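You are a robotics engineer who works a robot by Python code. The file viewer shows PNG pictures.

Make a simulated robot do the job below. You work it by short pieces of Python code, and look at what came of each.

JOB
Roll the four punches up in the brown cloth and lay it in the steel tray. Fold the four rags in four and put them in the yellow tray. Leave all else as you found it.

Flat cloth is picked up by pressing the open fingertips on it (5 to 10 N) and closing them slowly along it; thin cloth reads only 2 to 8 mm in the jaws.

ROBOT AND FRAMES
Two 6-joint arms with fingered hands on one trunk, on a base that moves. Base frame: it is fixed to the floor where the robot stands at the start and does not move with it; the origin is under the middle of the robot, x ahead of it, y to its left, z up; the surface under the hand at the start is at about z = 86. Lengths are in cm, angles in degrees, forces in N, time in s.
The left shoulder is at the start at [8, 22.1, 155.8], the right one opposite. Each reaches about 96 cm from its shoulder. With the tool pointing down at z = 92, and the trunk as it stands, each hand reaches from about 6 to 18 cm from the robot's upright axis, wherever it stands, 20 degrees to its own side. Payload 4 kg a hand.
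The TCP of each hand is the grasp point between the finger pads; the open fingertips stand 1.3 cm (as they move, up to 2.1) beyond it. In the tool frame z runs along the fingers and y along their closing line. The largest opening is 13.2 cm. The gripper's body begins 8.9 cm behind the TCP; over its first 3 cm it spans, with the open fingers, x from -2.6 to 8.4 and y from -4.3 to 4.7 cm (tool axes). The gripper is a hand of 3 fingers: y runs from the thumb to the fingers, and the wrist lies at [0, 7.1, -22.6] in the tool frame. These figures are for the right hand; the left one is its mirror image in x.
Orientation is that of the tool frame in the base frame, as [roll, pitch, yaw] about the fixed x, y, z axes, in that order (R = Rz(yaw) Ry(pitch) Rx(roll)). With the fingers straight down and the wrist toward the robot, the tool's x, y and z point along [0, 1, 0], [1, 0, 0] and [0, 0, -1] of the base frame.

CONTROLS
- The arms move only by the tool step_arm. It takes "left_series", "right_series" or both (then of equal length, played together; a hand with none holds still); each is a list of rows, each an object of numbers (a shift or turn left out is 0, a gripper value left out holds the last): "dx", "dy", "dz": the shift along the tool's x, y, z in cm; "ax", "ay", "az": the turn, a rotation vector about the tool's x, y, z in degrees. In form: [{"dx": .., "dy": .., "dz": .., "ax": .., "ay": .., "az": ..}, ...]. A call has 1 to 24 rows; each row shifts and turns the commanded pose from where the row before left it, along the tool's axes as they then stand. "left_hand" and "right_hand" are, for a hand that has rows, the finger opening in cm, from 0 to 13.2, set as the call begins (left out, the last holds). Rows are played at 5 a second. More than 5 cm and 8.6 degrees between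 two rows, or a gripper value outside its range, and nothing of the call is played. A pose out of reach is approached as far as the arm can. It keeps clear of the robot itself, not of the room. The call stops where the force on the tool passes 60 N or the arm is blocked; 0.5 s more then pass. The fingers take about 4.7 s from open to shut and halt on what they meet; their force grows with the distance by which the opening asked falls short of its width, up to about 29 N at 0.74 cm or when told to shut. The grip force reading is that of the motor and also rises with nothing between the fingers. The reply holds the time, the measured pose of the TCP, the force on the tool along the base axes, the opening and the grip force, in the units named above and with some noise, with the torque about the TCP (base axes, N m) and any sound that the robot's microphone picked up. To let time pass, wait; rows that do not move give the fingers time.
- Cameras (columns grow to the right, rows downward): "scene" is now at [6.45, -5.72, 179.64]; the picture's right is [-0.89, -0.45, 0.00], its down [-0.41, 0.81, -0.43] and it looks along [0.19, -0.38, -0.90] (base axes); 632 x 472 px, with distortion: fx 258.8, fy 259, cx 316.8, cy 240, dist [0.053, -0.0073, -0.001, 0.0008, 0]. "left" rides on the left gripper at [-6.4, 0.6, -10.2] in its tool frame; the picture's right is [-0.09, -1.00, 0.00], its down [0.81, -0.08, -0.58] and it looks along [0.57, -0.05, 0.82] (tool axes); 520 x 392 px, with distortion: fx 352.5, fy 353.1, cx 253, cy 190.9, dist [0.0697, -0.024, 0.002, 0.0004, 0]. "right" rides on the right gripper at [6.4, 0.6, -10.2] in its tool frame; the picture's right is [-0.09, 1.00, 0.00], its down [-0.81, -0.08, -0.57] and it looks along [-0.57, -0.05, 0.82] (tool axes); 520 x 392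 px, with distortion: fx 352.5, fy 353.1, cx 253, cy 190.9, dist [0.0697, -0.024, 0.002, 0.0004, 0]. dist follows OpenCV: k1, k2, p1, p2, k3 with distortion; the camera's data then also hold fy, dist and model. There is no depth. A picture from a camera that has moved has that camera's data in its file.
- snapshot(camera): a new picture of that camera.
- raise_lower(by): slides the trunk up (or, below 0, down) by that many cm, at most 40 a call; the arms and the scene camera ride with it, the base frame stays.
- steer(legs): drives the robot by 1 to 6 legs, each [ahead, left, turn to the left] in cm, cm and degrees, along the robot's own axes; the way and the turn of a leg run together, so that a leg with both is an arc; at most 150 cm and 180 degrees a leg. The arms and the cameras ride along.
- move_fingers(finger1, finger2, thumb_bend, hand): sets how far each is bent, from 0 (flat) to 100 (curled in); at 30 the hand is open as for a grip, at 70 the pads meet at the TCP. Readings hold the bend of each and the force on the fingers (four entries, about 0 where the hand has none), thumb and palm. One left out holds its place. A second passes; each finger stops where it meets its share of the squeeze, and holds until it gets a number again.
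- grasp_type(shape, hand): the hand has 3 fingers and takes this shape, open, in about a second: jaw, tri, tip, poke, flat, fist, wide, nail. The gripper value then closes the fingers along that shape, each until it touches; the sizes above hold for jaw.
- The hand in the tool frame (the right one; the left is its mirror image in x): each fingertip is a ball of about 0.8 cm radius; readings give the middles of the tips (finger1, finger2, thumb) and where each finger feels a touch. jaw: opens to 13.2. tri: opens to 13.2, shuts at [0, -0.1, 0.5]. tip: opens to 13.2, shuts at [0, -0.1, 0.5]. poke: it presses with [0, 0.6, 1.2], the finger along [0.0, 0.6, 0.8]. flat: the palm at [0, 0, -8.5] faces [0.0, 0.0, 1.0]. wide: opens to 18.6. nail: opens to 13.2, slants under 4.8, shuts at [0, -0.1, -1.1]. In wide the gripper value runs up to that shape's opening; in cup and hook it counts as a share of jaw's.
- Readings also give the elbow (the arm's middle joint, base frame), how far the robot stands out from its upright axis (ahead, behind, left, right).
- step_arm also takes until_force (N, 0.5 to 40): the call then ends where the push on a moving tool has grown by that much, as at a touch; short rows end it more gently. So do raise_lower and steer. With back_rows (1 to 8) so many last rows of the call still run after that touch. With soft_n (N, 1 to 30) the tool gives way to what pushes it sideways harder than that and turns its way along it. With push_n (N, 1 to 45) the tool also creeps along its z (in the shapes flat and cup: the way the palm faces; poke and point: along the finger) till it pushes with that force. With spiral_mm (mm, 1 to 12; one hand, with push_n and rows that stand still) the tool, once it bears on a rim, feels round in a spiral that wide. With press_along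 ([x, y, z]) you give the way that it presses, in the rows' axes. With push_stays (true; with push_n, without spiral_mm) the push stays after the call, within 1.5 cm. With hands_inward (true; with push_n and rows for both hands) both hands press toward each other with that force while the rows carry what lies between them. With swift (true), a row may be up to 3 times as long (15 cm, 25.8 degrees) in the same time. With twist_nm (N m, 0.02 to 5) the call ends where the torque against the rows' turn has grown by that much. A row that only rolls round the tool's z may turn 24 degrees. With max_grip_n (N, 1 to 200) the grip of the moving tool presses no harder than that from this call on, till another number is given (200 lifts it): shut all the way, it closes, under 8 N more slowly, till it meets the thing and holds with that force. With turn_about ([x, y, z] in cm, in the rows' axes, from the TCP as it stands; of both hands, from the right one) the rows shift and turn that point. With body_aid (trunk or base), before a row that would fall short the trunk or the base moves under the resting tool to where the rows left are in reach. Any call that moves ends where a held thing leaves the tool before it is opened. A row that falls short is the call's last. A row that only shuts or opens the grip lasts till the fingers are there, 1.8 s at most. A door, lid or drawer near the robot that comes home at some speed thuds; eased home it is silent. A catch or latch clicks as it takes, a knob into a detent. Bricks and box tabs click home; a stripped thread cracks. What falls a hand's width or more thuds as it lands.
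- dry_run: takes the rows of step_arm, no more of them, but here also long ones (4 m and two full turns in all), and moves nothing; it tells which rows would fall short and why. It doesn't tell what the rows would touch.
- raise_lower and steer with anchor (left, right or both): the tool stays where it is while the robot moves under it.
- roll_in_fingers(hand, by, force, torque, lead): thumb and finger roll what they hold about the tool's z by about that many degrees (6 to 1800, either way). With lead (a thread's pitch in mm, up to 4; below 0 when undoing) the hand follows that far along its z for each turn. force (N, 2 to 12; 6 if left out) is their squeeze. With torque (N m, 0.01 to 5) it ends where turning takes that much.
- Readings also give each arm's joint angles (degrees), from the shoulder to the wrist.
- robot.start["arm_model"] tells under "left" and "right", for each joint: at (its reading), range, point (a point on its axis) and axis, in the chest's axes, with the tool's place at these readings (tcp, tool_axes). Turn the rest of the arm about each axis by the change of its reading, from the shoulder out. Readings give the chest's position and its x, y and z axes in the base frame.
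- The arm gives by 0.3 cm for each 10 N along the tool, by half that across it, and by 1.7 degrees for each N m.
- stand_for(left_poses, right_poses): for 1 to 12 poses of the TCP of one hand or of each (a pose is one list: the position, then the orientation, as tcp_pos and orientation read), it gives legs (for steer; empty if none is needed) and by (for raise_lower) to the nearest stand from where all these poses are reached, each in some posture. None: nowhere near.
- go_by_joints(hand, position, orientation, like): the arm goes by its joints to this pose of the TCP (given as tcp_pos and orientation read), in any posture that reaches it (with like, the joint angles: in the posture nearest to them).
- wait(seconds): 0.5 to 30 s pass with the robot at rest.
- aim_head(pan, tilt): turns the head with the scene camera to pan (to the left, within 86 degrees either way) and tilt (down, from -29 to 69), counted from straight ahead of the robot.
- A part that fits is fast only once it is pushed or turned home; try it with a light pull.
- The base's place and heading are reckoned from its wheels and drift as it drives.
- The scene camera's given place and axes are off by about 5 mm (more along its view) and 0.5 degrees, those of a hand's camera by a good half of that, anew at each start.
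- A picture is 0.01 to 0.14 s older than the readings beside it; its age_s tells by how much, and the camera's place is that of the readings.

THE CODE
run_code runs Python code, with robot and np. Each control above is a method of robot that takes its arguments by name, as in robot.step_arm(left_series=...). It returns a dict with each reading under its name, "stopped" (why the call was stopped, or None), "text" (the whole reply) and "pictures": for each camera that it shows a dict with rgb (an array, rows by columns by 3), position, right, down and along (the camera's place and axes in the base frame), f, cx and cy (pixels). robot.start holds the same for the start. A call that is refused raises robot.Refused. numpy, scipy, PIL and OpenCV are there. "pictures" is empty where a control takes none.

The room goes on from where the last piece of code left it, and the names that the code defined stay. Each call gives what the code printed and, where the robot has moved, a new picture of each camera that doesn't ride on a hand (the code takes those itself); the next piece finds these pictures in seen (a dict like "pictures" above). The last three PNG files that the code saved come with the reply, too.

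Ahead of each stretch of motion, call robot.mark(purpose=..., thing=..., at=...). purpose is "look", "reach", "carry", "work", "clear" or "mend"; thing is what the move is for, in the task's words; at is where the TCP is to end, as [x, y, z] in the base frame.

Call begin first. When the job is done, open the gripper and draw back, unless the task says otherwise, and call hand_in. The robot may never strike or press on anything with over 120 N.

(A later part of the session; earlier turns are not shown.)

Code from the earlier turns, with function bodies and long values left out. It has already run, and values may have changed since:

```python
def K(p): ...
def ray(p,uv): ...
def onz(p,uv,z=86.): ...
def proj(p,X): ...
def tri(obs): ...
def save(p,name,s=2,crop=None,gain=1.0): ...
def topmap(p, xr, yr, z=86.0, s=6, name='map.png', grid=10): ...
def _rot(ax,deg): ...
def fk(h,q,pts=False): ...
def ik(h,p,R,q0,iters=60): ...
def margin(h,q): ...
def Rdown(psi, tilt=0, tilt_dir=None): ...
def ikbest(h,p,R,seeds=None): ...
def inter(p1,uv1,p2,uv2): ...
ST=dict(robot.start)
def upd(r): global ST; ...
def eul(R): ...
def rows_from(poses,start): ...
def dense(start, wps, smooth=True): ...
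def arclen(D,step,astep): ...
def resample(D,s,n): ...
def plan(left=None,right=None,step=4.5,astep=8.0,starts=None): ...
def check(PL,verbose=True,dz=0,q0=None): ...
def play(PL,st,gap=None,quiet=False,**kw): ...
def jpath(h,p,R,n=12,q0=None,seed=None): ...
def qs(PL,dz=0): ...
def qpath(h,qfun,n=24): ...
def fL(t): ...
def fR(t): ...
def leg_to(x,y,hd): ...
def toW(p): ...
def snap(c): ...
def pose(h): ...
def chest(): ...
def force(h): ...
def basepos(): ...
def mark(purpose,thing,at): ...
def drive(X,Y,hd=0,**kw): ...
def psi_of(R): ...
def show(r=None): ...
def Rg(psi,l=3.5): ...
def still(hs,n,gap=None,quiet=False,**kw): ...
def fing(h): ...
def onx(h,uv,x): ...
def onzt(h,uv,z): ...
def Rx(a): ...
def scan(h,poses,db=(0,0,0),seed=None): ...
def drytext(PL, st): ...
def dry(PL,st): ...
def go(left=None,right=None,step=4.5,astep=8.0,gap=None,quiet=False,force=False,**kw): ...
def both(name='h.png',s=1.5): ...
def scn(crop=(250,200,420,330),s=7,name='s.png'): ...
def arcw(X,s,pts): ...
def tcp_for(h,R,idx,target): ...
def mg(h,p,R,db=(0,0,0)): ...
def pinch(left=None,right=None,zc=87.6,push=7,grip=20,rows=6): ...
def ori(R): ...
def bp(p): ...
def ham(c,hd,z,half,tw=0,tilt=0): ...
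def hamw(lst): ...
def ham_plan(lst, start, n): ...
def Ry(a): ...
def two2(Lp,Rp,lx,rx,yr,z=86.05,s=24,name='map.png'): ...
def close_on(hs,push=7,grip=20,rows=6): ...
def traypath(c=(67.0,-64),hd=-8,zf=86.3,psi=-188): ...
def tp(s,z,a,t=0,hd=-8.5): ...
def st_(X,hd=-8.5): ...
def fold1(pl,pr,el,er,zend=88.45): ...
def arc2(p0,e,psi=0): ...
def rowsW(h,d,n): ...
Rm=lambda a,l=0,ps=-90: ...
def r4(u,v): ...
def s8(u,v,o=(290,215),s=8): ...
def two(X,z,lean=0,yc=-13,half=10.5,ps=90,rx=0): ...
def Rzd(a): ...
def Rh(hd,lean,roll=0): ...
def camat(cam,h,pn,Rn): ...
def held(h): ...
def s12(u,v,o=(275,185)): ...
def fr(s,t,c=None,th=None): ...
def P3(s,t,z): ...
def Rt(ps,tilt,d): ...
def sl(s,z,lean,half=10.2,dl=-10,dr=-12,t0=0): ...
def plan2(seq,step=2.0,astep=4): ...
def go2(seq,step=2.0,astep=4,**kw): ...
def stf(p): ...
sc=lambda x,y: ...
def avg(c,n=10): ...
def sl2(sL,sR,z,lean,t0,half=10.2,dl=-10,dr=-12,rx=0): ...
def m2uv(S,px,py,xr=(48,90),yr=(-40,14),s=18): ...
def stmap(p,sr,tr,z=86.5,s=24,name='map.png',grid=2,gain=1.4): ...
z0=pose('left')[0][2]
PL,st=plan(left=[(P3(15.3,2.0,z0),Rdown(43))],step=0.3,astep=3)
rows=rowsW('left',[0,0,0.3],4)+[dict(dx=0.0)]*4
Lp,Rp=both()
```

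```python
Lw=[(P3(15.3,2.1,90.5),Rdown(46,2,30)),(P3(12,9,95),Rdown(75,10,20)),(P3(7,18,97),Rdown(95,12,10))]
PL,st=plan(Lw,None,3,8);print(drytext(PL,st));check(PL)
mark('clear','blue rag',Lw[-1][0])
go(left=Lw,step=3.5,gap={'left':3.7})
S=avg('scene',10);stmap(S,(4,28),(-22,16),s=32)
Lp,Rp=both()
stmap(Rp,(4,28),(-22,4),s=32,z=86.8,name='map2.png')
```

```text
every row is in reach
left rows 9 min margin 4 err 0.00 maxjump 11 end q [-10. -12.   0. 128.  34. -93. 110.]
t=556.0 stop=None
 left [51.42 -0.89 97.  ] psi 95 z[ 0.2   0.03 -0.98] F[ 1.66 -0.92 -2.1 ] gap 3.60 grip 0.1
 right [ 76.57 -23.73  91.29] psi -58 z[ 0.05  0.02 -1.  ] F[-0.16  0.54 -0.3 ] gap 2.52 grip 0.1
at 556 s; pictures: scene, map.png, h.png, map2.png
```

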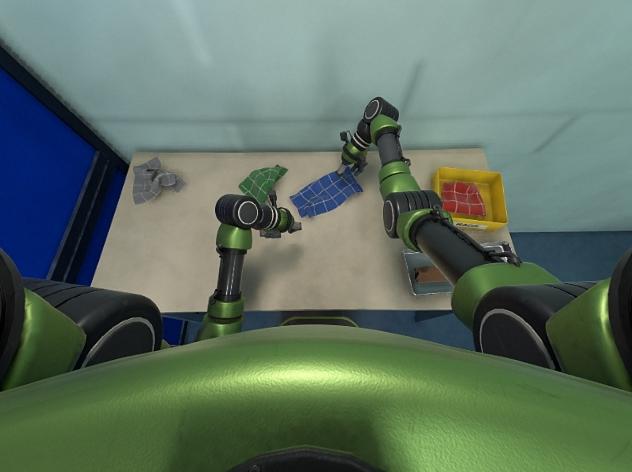

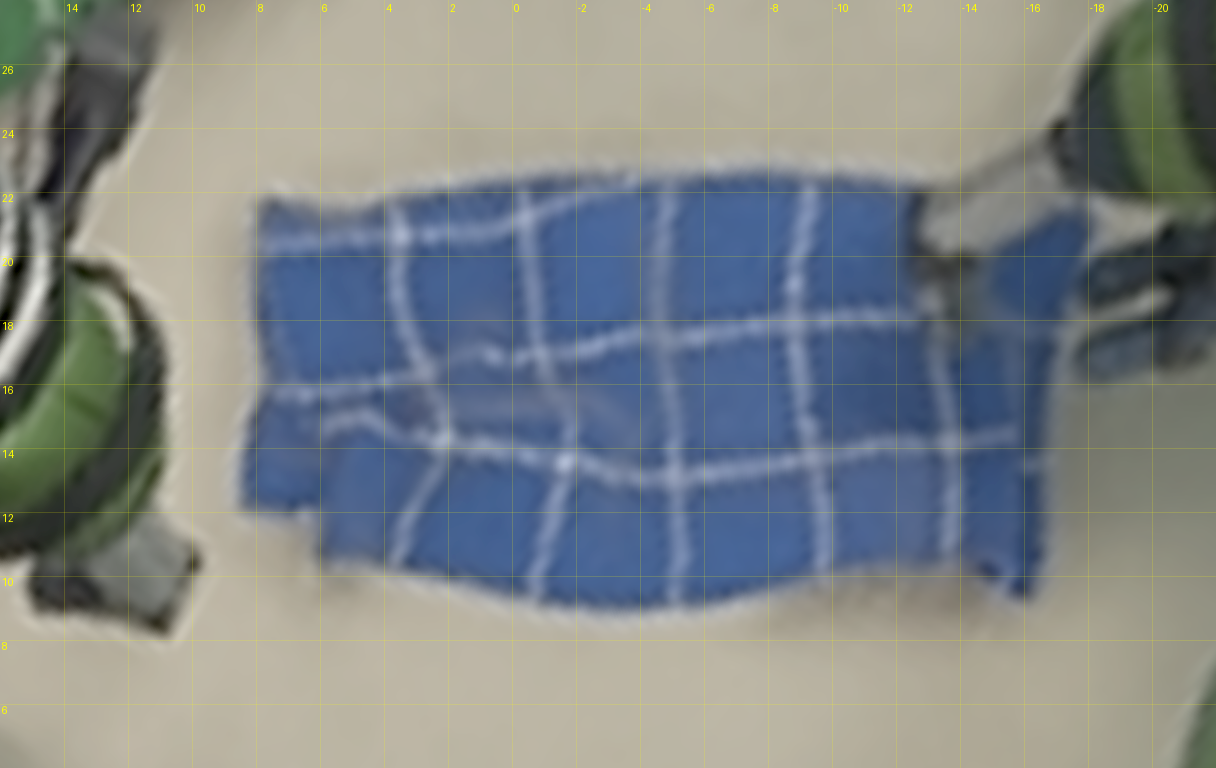

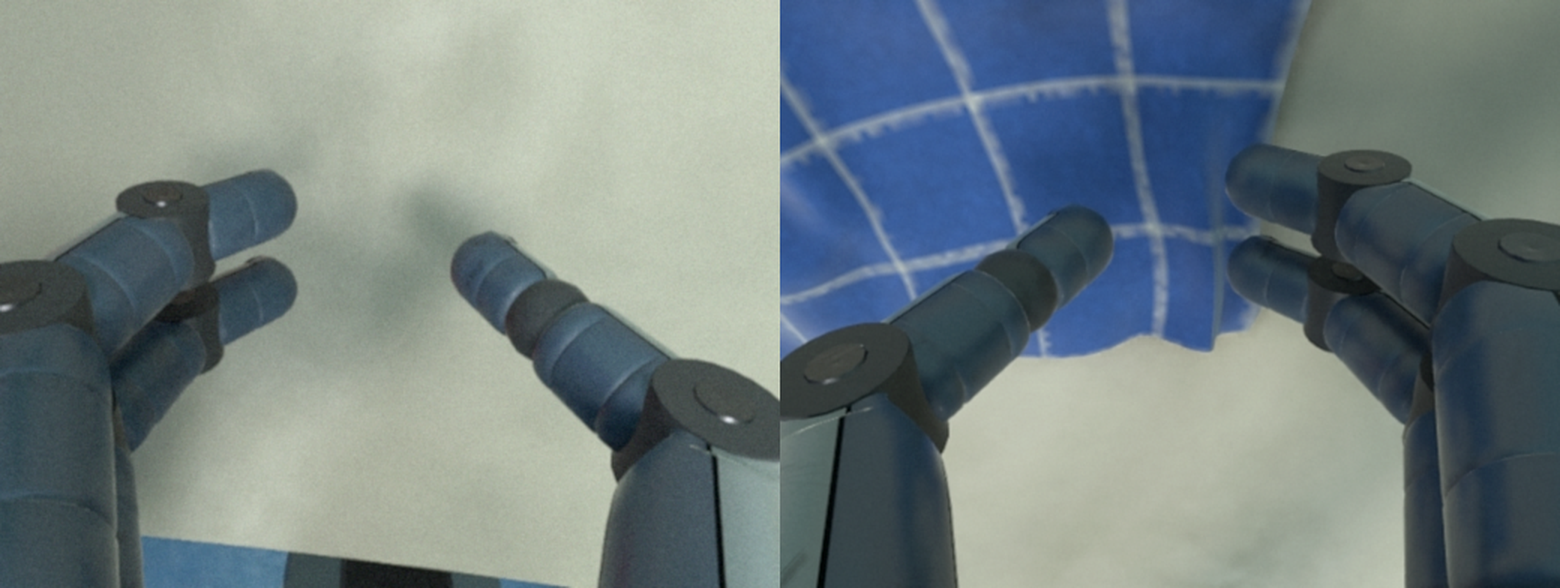

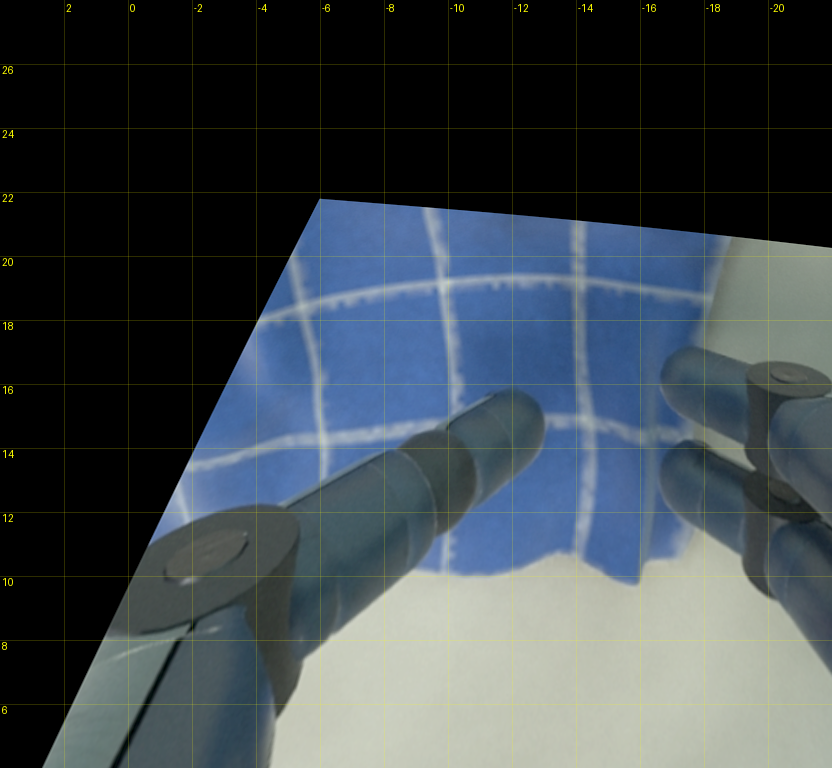

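```python
def arc3(p0,e,ps0,ps1,zend=89.0):
    pts=[(0.02,90.3,7),(0.115,93.6,16),(0.29,96.2,24),(0.52,97.0,29),(0.735,95.8,32),(0.92,92.8,35),(0.985,90.4,35),(1,zend,35)]
    return [([p0[0]+(e[0]-p0[0])*u,p0[1]+(e[1]-p0[1])*u,z],Rdown(ps0+(ps1-ps0)*u,a,ps0+(ps1-ps0)*u)) for u,z,a in pts]
p0=fr(16.4,-15.0);e=fr(16.6,5.8)
A=arc3(p0,e,-62,-58)
print(*scan('right',[([*p0,87.2],Rdown(-62))]+A,seed=np.array(ST['right_joint angles'])),sep='\n')
mark('reach','blue rag: right edge',[*p0,87.6])
go(right=[([*p0,88.9],Rdown(-62))],step=1.2,gap={'right':1.8})
Rp=snap('right');save(Rp,'h.png',s=2.5,gain=1.3);stmap(Rp,(6,24),(-22,-6),s=40,z=86.6,name='map2.png');fing('right')
```

```text
[-3, 50, 22, 36, -91, 60] m20 e0.0 elb[ 49. -32. 124.]
[-6, 41, 46, 31, -99, 70] m16 e0.0 elb[ 45. -31. 119.]
[-11, 35, 62, 24, -104, 77] m11 e0.0 elb[ 42. -29. 117.]
[-18, 32, 71, 16, -106, 83] m9 e0.0 elb[ 40. -27. 115.]
[-25, 30, 75, 11, -106, 88] m9 e0.0 elb[ 38. -25. 115.]
[-30, 29, 75, 8, -104, 91] m11 e0.0 elb[ 36. -23. 114.]
[-36, 29, 70, 5, -98, 94] m17 e0.0 elb[ 35. -22. 114.]
[-37, 29, 66, 5, -94, 95] m21 e0.0 elb[ 35. -21. 114.]
[-37, 29, 63, 5, -92, 95] m23 e0.0 elb[ 35. -21. 114.]
t=557.1 stop=None
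 left [51.39 -0.91 97.08] psi 95 z[ 0.2   0.03 -0.98] F[ 0.82 -0.8  -2.3 ] gap 3.60 grip 0.0
 right [ 76.86 -24.04  88.94] psi -62 z[-0. -0. -1.] F[-0.17  0.32  0.  ] gap 1.77 grip 0.1
right forces [0.0, 0.0, 0.0, 0.0, 0.0, 0.0] tips [[1.2, 1.73, 0.52], [-1.12, 1.69, 0.56], [0.08, -1.8, 0.48]] bend [65.0, 65.0, 65.0] touch [None, None, [-0.07, -1.04, 1.55]]
at 557 s; pictures: scene, h.png, map2.png
```

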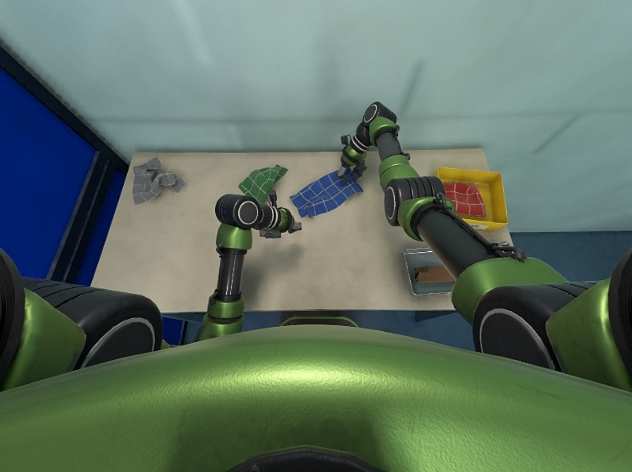

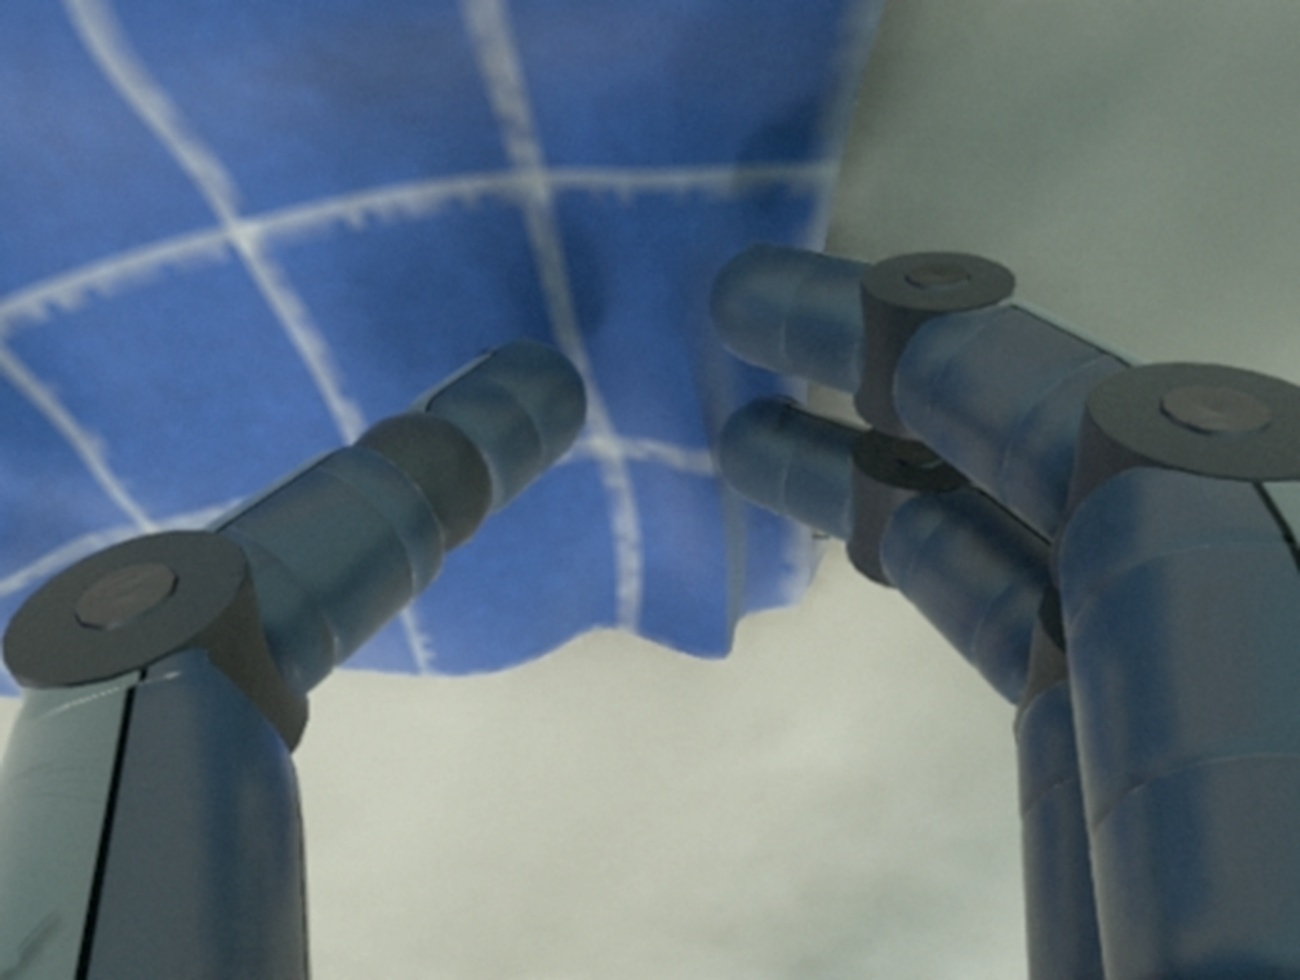

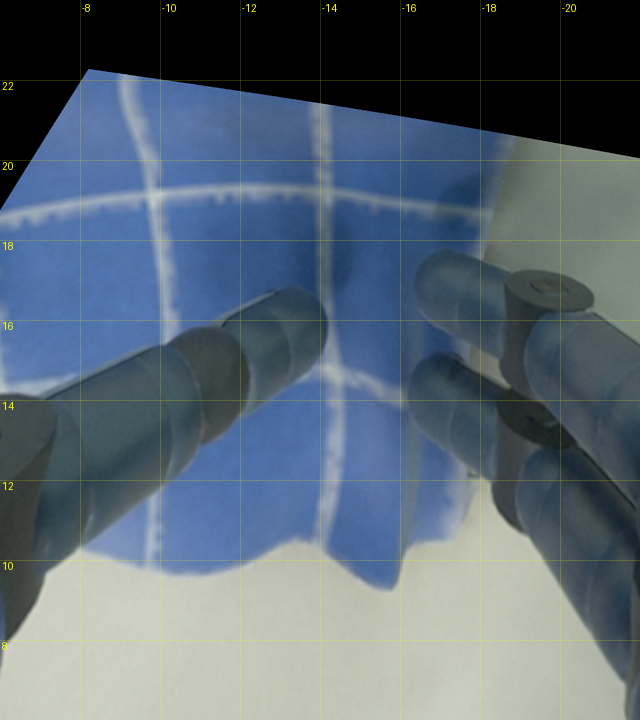

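```python
go(right=[([*p0,86.9],Rdown(-62))],step=0.25,until_force=3,quiet=True)
close_on(['right'],push=7,grip=20,rows=6);print('held',held('right'))
if held('right')>0.6:
    mark('work','blue rag: second fold',[*e,89])
    go(right=A[:3],step=2.2,astep=6)
    S=avg('scene',4);stmap(S,(4,28),(-22,16),s=28)
    Lp,Rp=both()
```

```text
pressed {'right': (array([ 76.91, -23.99,  87.61]), array([ 0.6 , -0.56,  6.2 ]), [0.0, 0.0, 0.0, 0.1, 0.0, 0.1])}
t=563.7 stop=None
 left [51.36 -0.9  97.09] psi 95 z[ 0.2   0.03 -0.98] F[ 1.54 -0.51 -2.6 ] gap 3.60 grip 0.1
 right [ 76.96 -23.97  87.58] psi -62 z[ 0.01 -0.   -1.  ] F[-0.43 -0.56  6.8 ] gap 0.00 grip 20.1
held 1.41
t=565.6 stop=None
 left [51.38 -0.88 97.08] psi 95 z[ 0.2   0.03 -0.98] F[ 1.12 -1.08 -2.4 ] gap 3.60 grip 0.1
 right [ 73.57 -18.98  95.91] psi -61 z[ 0.19 -0.35 -0.92] F[ 0.38 -0.55 -0.5 ] gap 0.00 grip 19.5
at 566 s; pictures: scene, map.png, h.png
```

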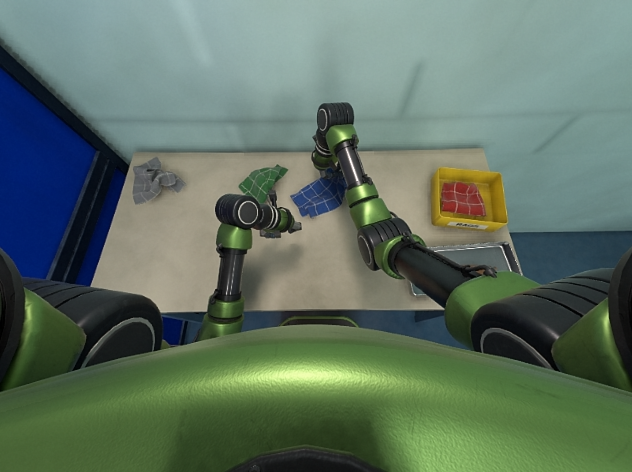

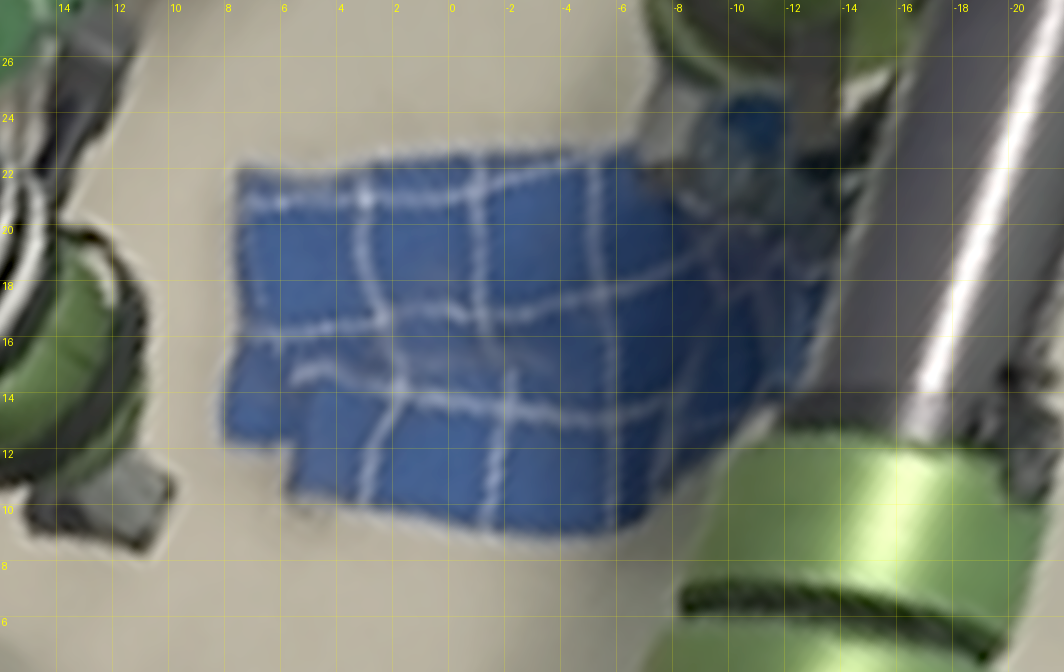

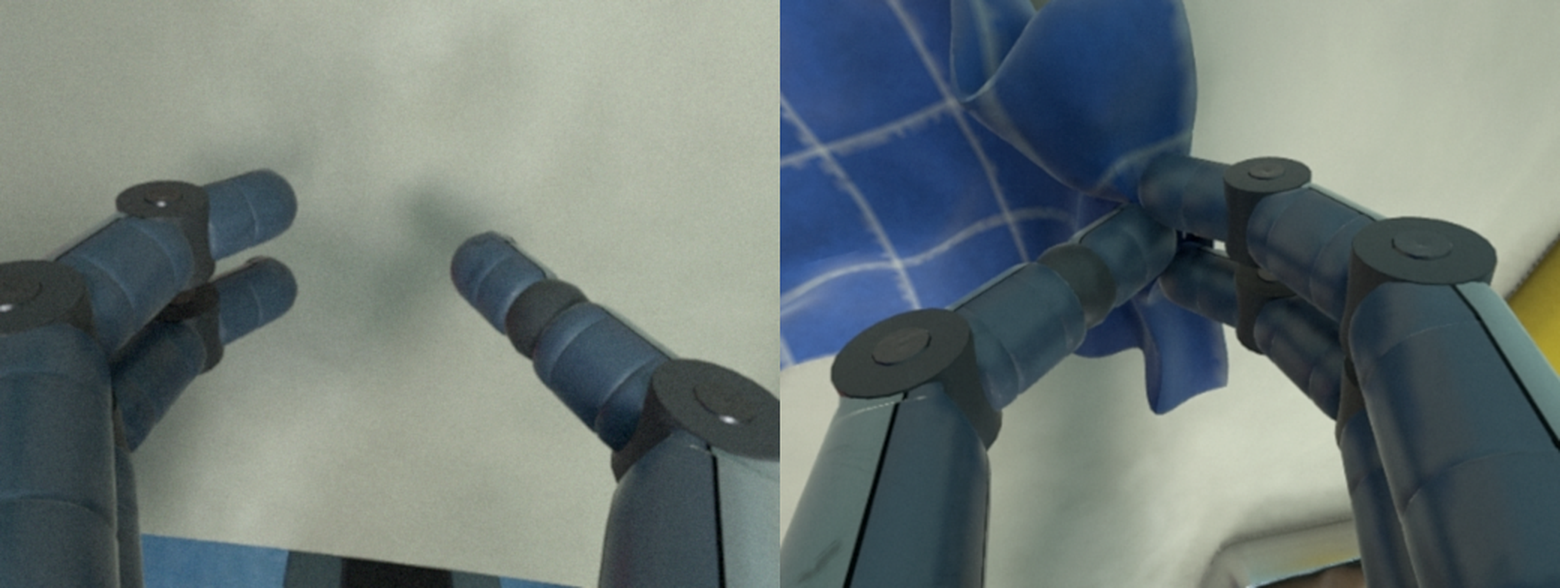

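```python
e=fr(16.6,5.4);A=arc3(p0,e,-62,-58)
go(right=A[3:7],step=2.0,astep=6)
S=avg('scene',4);stmap(S,(4,28),(-22,16),s=28)
Lp,Rp=both()
```

```text
right hand would fall short: row 9 (row 9: the arm would meet the other arm; short by 0.5 cm and 0.0 degrees; the last pose is in reach with the trunk moved by -5.0 cm; with body_aid the robot looks for a place from which the rows are in reach)
right rows 9 min margin 9 err 0.00 maxjump 3 end q [-37.  29.   0.  66.   5. -94.  95.]
Traceback (most recent call last):
  File "code207", line 2, in <module>
    go(right=A[3:7],step=2.0,astep=6)
    ~~^^^^^^^^^^^^^^^^^^^^^^^^^^^^^^^
  File "code42", line 13, in go
    print(t);check(PL);raise RuntimeError('path not reachable')
                       ^^^^^^^^^^^^^^^^^^^^^^^^^^^^^^^^^^^^^^^^
RuntimeError: path not reachable
at 566 s; pictures: scene
```

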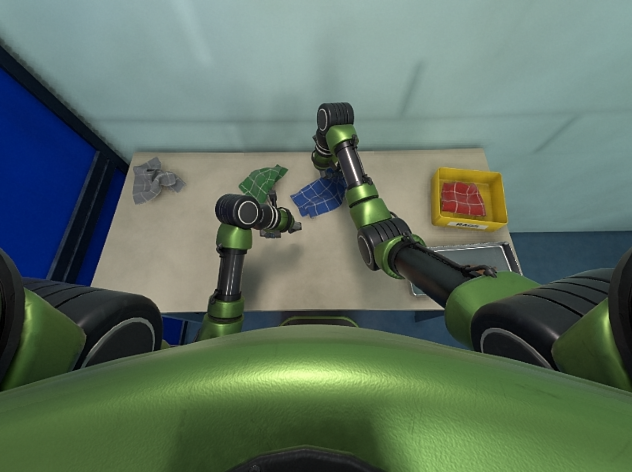

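```python
Lw=[([56,12,100],Rdown(92,15,5)),([66,24,103],Rdown(90,22,0))]
PL,st=plan(Lw,A[3:7],2.2,6);print(drytext(PL,st));check(PL)
PLr,_=plan(None,A[3:7],2.0,6);n=len(PLr['right'])
D=dense(st['left'],Lw);PL={'left':resample(D,arclen(D,4.5,8),n),'right':PLr['right']}
print(n,drytext(PL,st))
play(PL,st)
S=avg('scene',4);stmap(S,(4,28),(-22,16),s=28)
Lp,Rp=both()
```

```text
every row is in reach
left rows 14 min margin 2 err 0.00 maxjump 4 end q [  28.   15.    0.  105.   50. -113.   78.]
right rows 14 min margin 9 err 0.02 maxjump 2 end q [-37.  29.   0.  66.   5. -94.  95.]
9 every row is in reach
t=569.5 stop=None
 left [ 66.06  23.99 102.96] psi 90 z[ 0.37 -0.   -0.93] F[ 0.33  0.39 -1.4 ] gap 3.60 grip 0.0
 right [66.43 -6.88 90.41] psi -58 z[ 0.31 -0.49 -0.82] F[-0.16 -0.71  0.  ] gap 0.00 grip 20.2
at 569 s; pictures: scene, map.png, h.png
```

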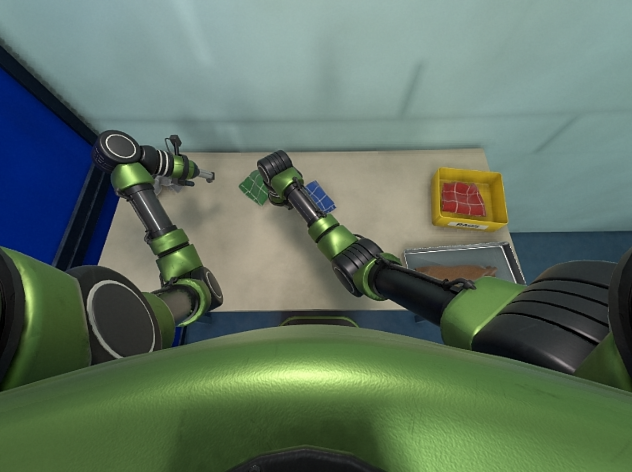

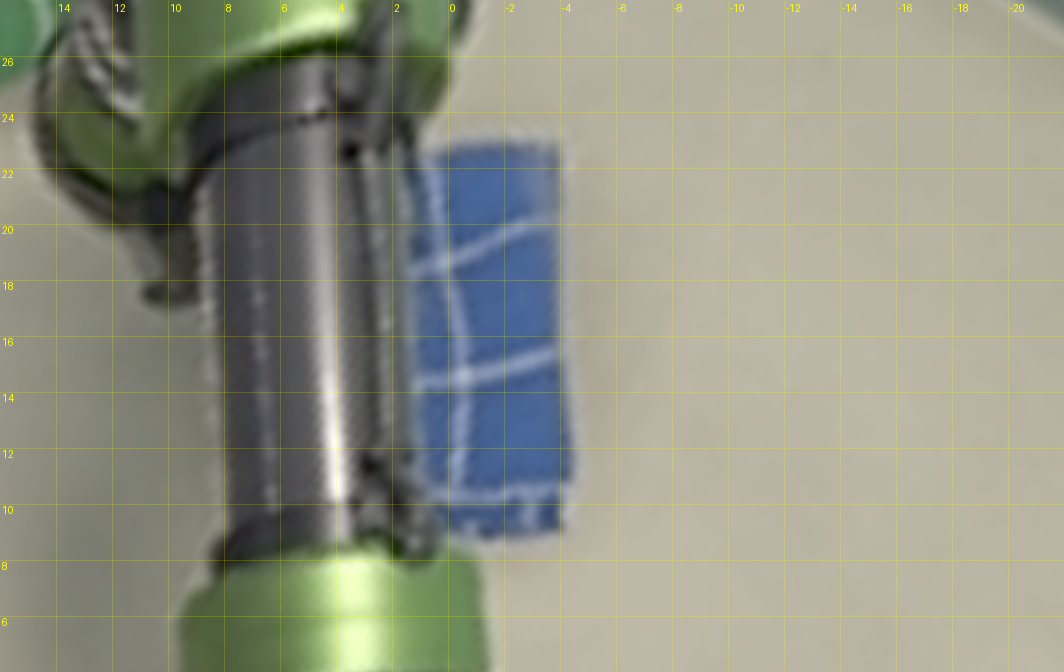

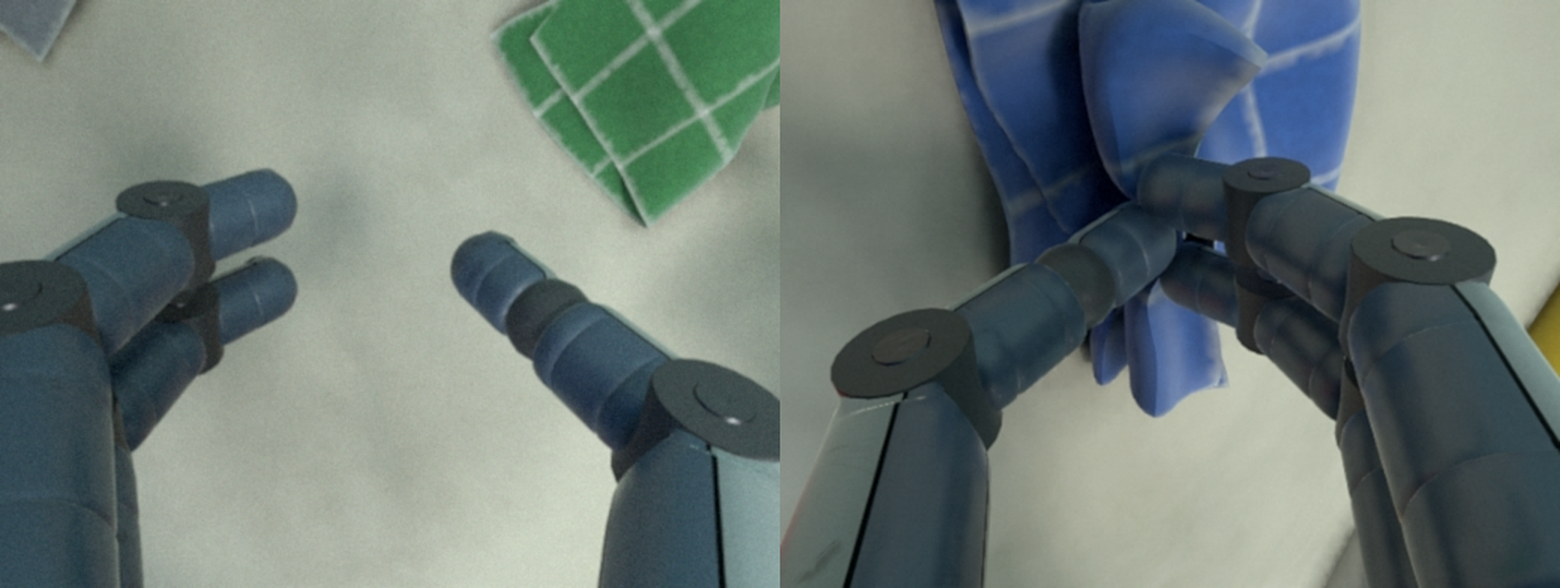

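```python
Lgreen=Lp
print([stf(onz(Rp,((u-780)/1.5,v/1.5),86.3)) for u,v in [(935,5),(965,110),(1003,212),(1012,262)]])
print('top lower',[stf(onz(Rp,((u-780)/1.5,v/1.5),86.8)) for u,v in [(962,30),(1000,130),(1065,235)]])
print('fold',[stf(onz(Rp,((u-780)/1.5,v/1.5),87.5)) for u,v in [(1360,30),(1340,180)]])
print(stf(pose('right')[0]))
```

```text
[array([21.7,  7.1]), array([19.6,  7.2]), array([17.,  7.]), array([15.5,  7.2])]
top lower [array([21.3,  6.9]), array([19.2,  6.7]), array([16. ,  5.7])]
fold [array([19.2, -5.1]), array([14.2, -5. ])]
[16.6  5.1]
at 569 s; pictures: none, as the robot has not moved
```

```python
go(right=[(P3(16.7,4.6,89.2),Rdown(-58,33,-58))],step=1.2,quiet=True)
go(right=[(P3(16.7,4.7,88.9),Rdown(-58,2,-58))],step=1.2,astep=5.5,gap={'right':3.4})
Lp,Rp=both('h0.png')
```

```text
t=572.8 stop=None
 left [ 66.08  23.99 102.94] psi 90 z[ 0.37 -0.   -0.93] F[ 0.59  0.24 -1.8 ] gap 3.60 grip 0.1
 right [66.66 -7.23 88.87] psi -58 z[ 0.02 -0.03 -1.  ] F[ 0.11  0.4  -0.4 ] gap 3.62 grip 0.1
at 573 s; pictures: scene, h0.png
```

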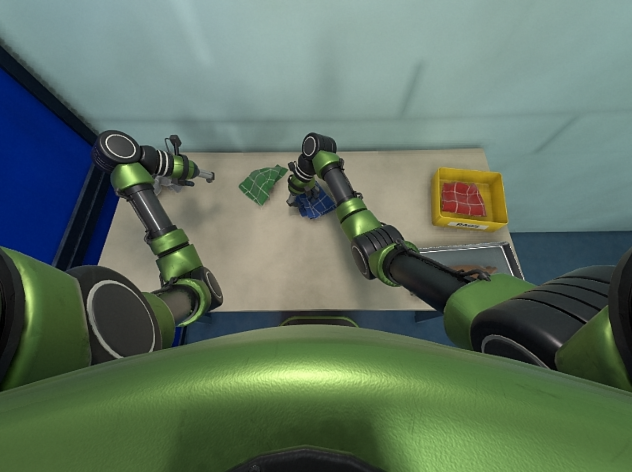

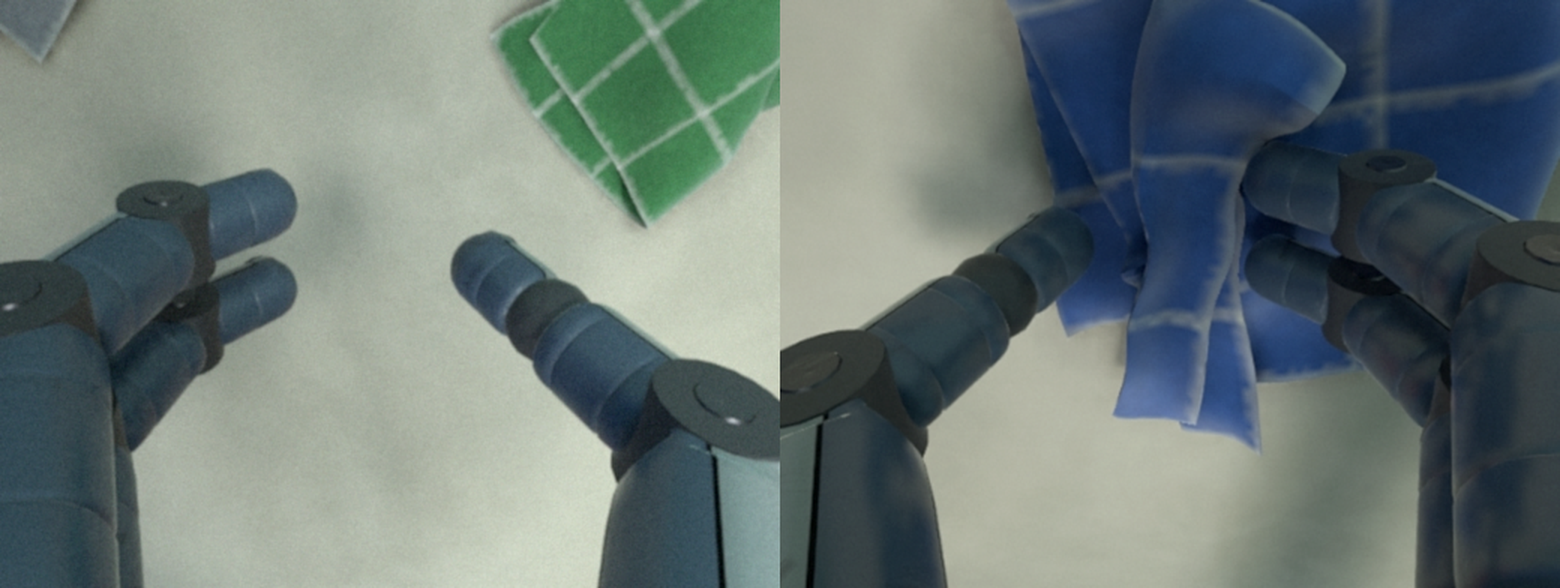

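```python
Rw=[(P3(17.1,5.3,88.35),Rdown(-58,2,-58)),(P3(17.5,8.5,88.2),Rdown(-58,2,-58)),(P3(17.5,11.2,88.2),Rdown(-58,2,-58)),(P3(17.5,12.2,90.5),Rdown(-62,2,-58))]
mark('work','blue rag: stroke the hem flat',Rw[-1][0])
go(right=Rw,step=1.0)
S=avg('scene',4);stmap(S,(4,28),(-14,18),s=28)
Lp,Rp=both()
```

```text
t=575.5 stop=None
 left [ 66.08  23.99 102.95] psi 90 z[ 0.37 -0.   -0.93] F[ 0.33  0.39 -1.8 ] gap 3.60 grip 0.3
 right [63.35 -0.37 90.46] psi -62 z[ 0.01 -0.03 -1.  ] F[ 0.05  0.09 -0.3 ] gap 3.25 grip 0.0
at 576 s; pictures: scene, map.png, h.png
```

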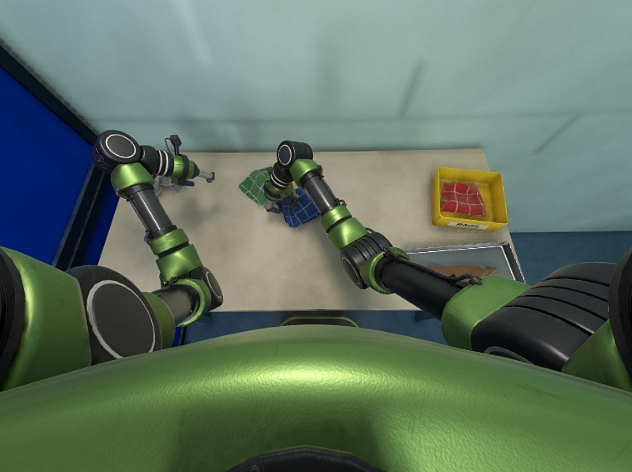

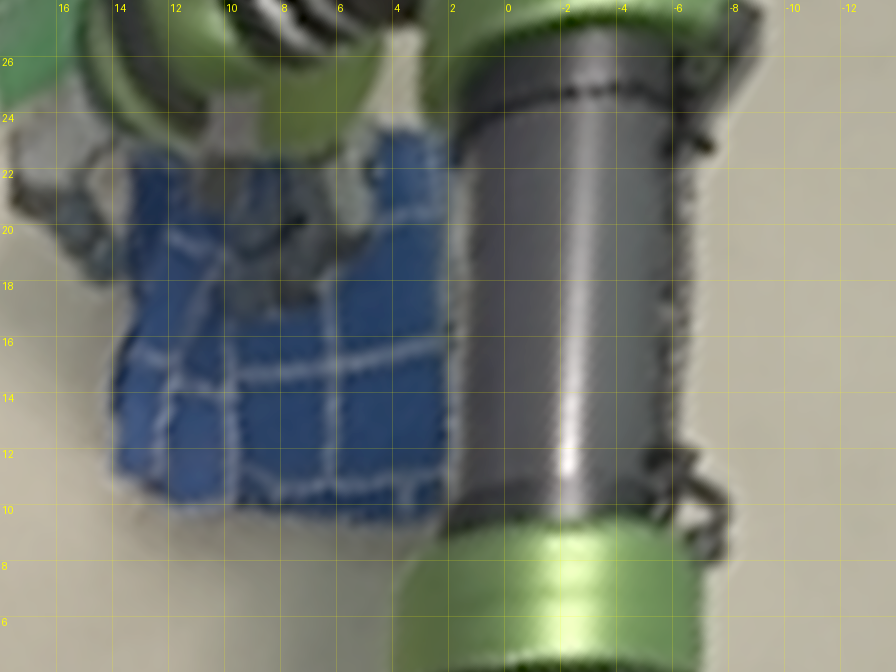

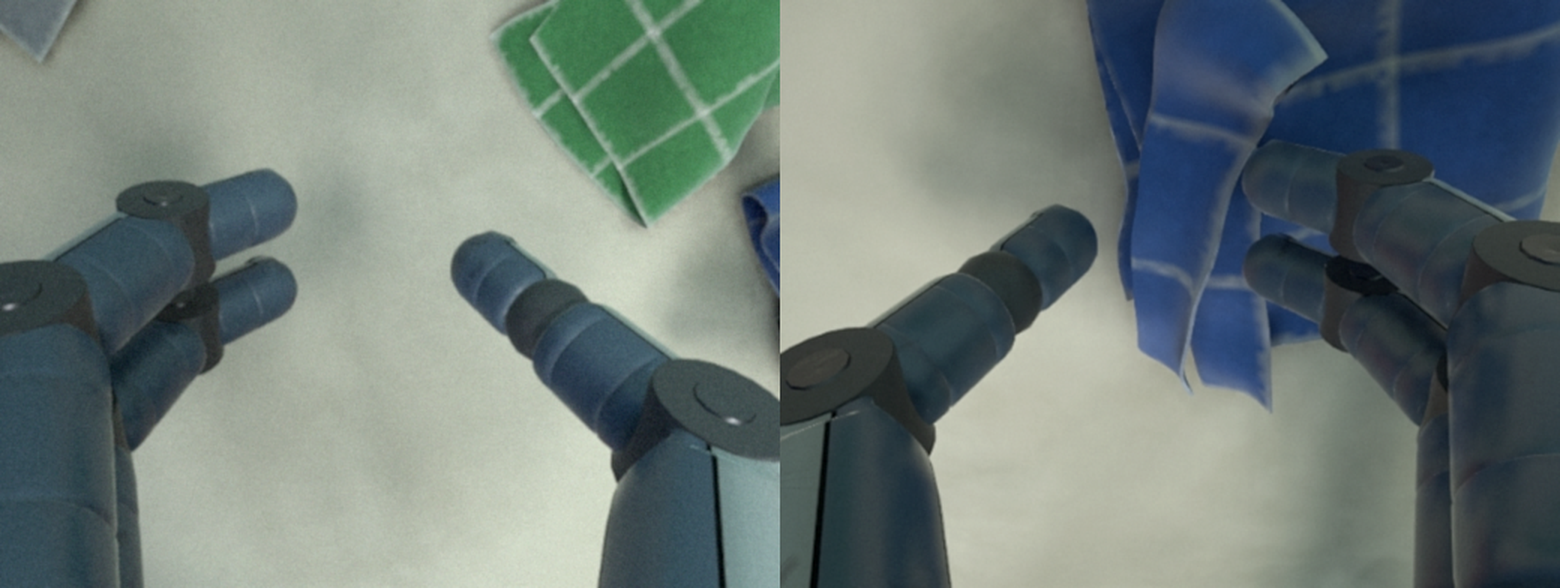

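```python
def st2uv(S,s,t,z=86.5): return proj(S,np.array([P3(s,t,z)]))[0]
S=avg('scene',10);stmap(S,(8,26),(0,18),s=50,gain=1.7)
Ra=avg('right',6);save(Ra,'h.png',s=4,crop=(180,0,420,290),gain=1.6)
for nm,uv,st_2 in [('T corner',(412/1.5,392/1.5),(9.8,12.1)),('L corner',(491/1.5,410/1.5),(9.7,9.6)),('L line1',(485/1.5,282/1.5),(14,9.8)),('T line1',(420/1.5,285/1.5),(14.6,11.8)),('T line2',(478/1.5,143/1.5),(19,10.2))]:
    X,e=tri([(Ra,uv),(S,st2uv(S,*st_2))]);print(nm,stf(X),X[2].round(1),np.round(e,2))
fing('right')
```

```text
T corner [ 9.5 12.2] 87.1 [0.02 0.02]
L corner [9.  9.7] 88.0 [0.19 0.19]
L line1 [13.8  9.6] 86.9 [0.31 0.31]
T line1 [14.2 11.6] 87.2 [0.31 0.31]
T line2 [18.5  9.8] 87.4 [0.53 0.53]
right forces [0.0, 0.0, 0.1, 0.0, 0.1, 0.0] tips [[1.2, 2.59, 0.62], [-1.17, 2.51, 0.51], [-0.01, -2.59, 0.35]] bend [60.0, 60.0, 60.0] touch [None, None, [-0.07, -1.04, 1.55]]
at 576 s; pictures: map.png, h.png
```

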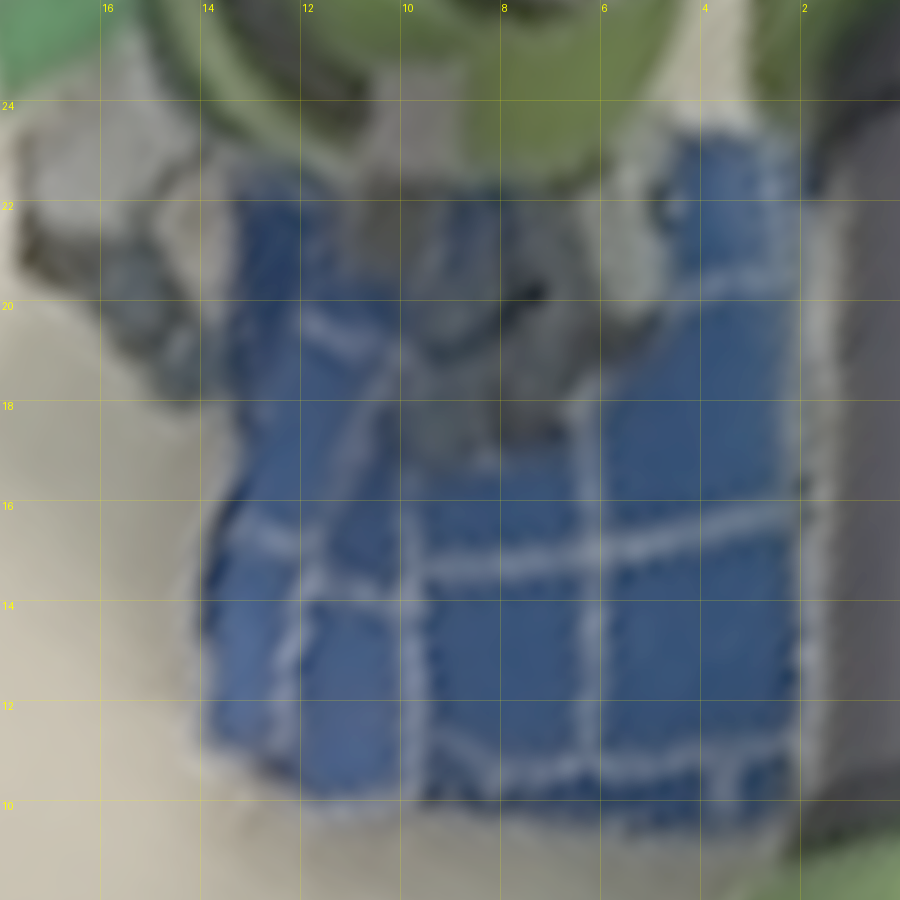

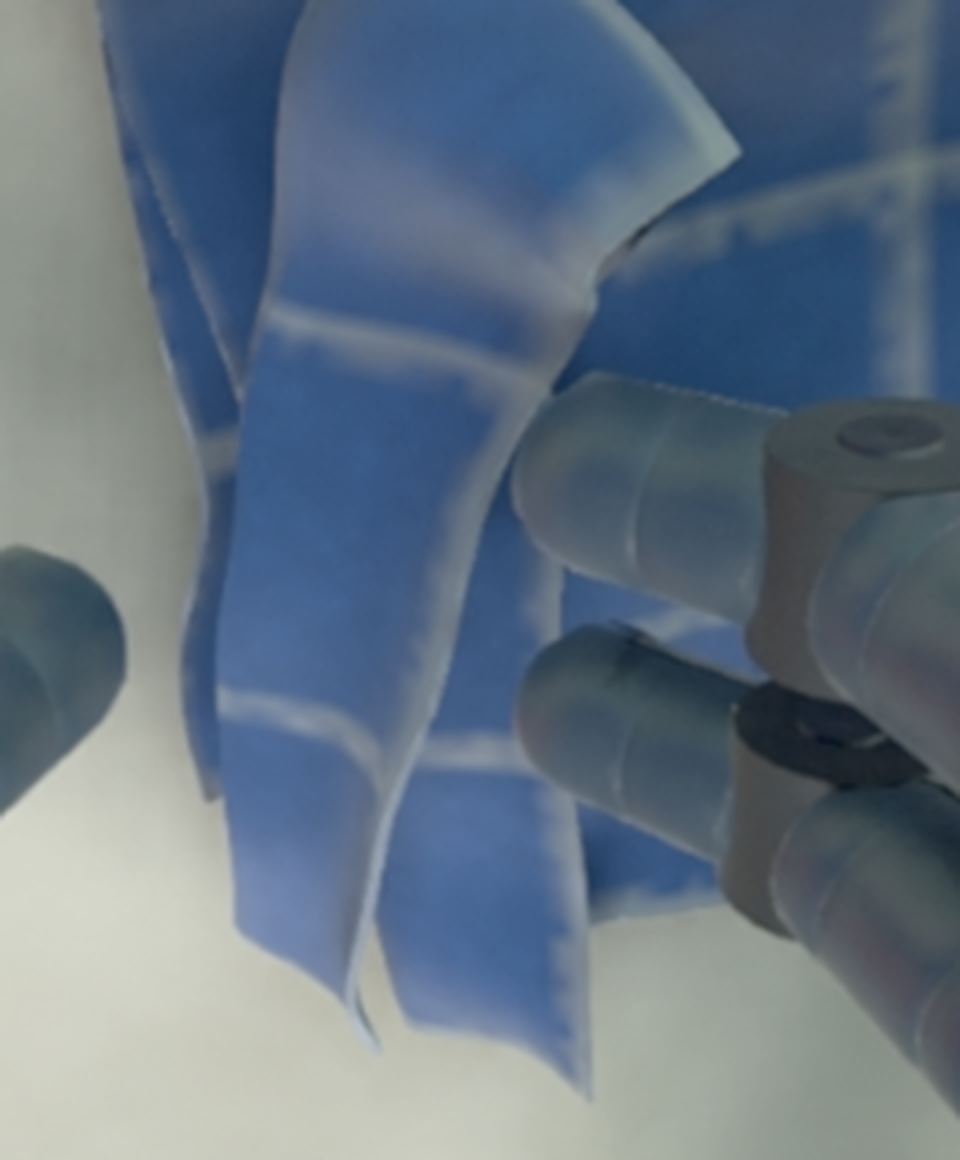

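```python
Rw=[(P3(18.5,10.5,92.8),Rdown(-78,2,0)),(P3(20.5,7,93),Rdown(-118)),(P3(21.0,5.8,91.3),Rdown(-142))]
PL,st=plan(None,Rw,3,8);print(drytext(PL,st));check(PL)
mark('reach','blue rag: closed edge',Rw[-1][0])
go(right=Rw,step=3,gap={'right':3.0})
S=avg('scene',4);stmap(S,(4,28),(-6,20),s=32)
Lp,Rp=both();stmap(Rp,(8,28),(-4,18),s=36,z=87.2,name='map2.png')
```

```text
every row is in reach
right rows 11 min margin 3 err 0.00 maxjump 9 end q [-29.  24.   0.  75.   7. -59. 169.]
t=578.4 stop=None
 left [ 66.06  23.99 102.95] psi 90 z[ 0.37 -0.   -0.93] F[ 0.18  0.13 -1.8 ] gap 3.60 grip 0.1
 right [69.67 -3.93 91.33] psi -142 z[ 0.01  0.01 -1.  ] F[ 1.05 -1.61 -0.3 ] gap 3.02 grip 0.0
at 578 s; pictures: scene, map.png, h.png, map2.png
```

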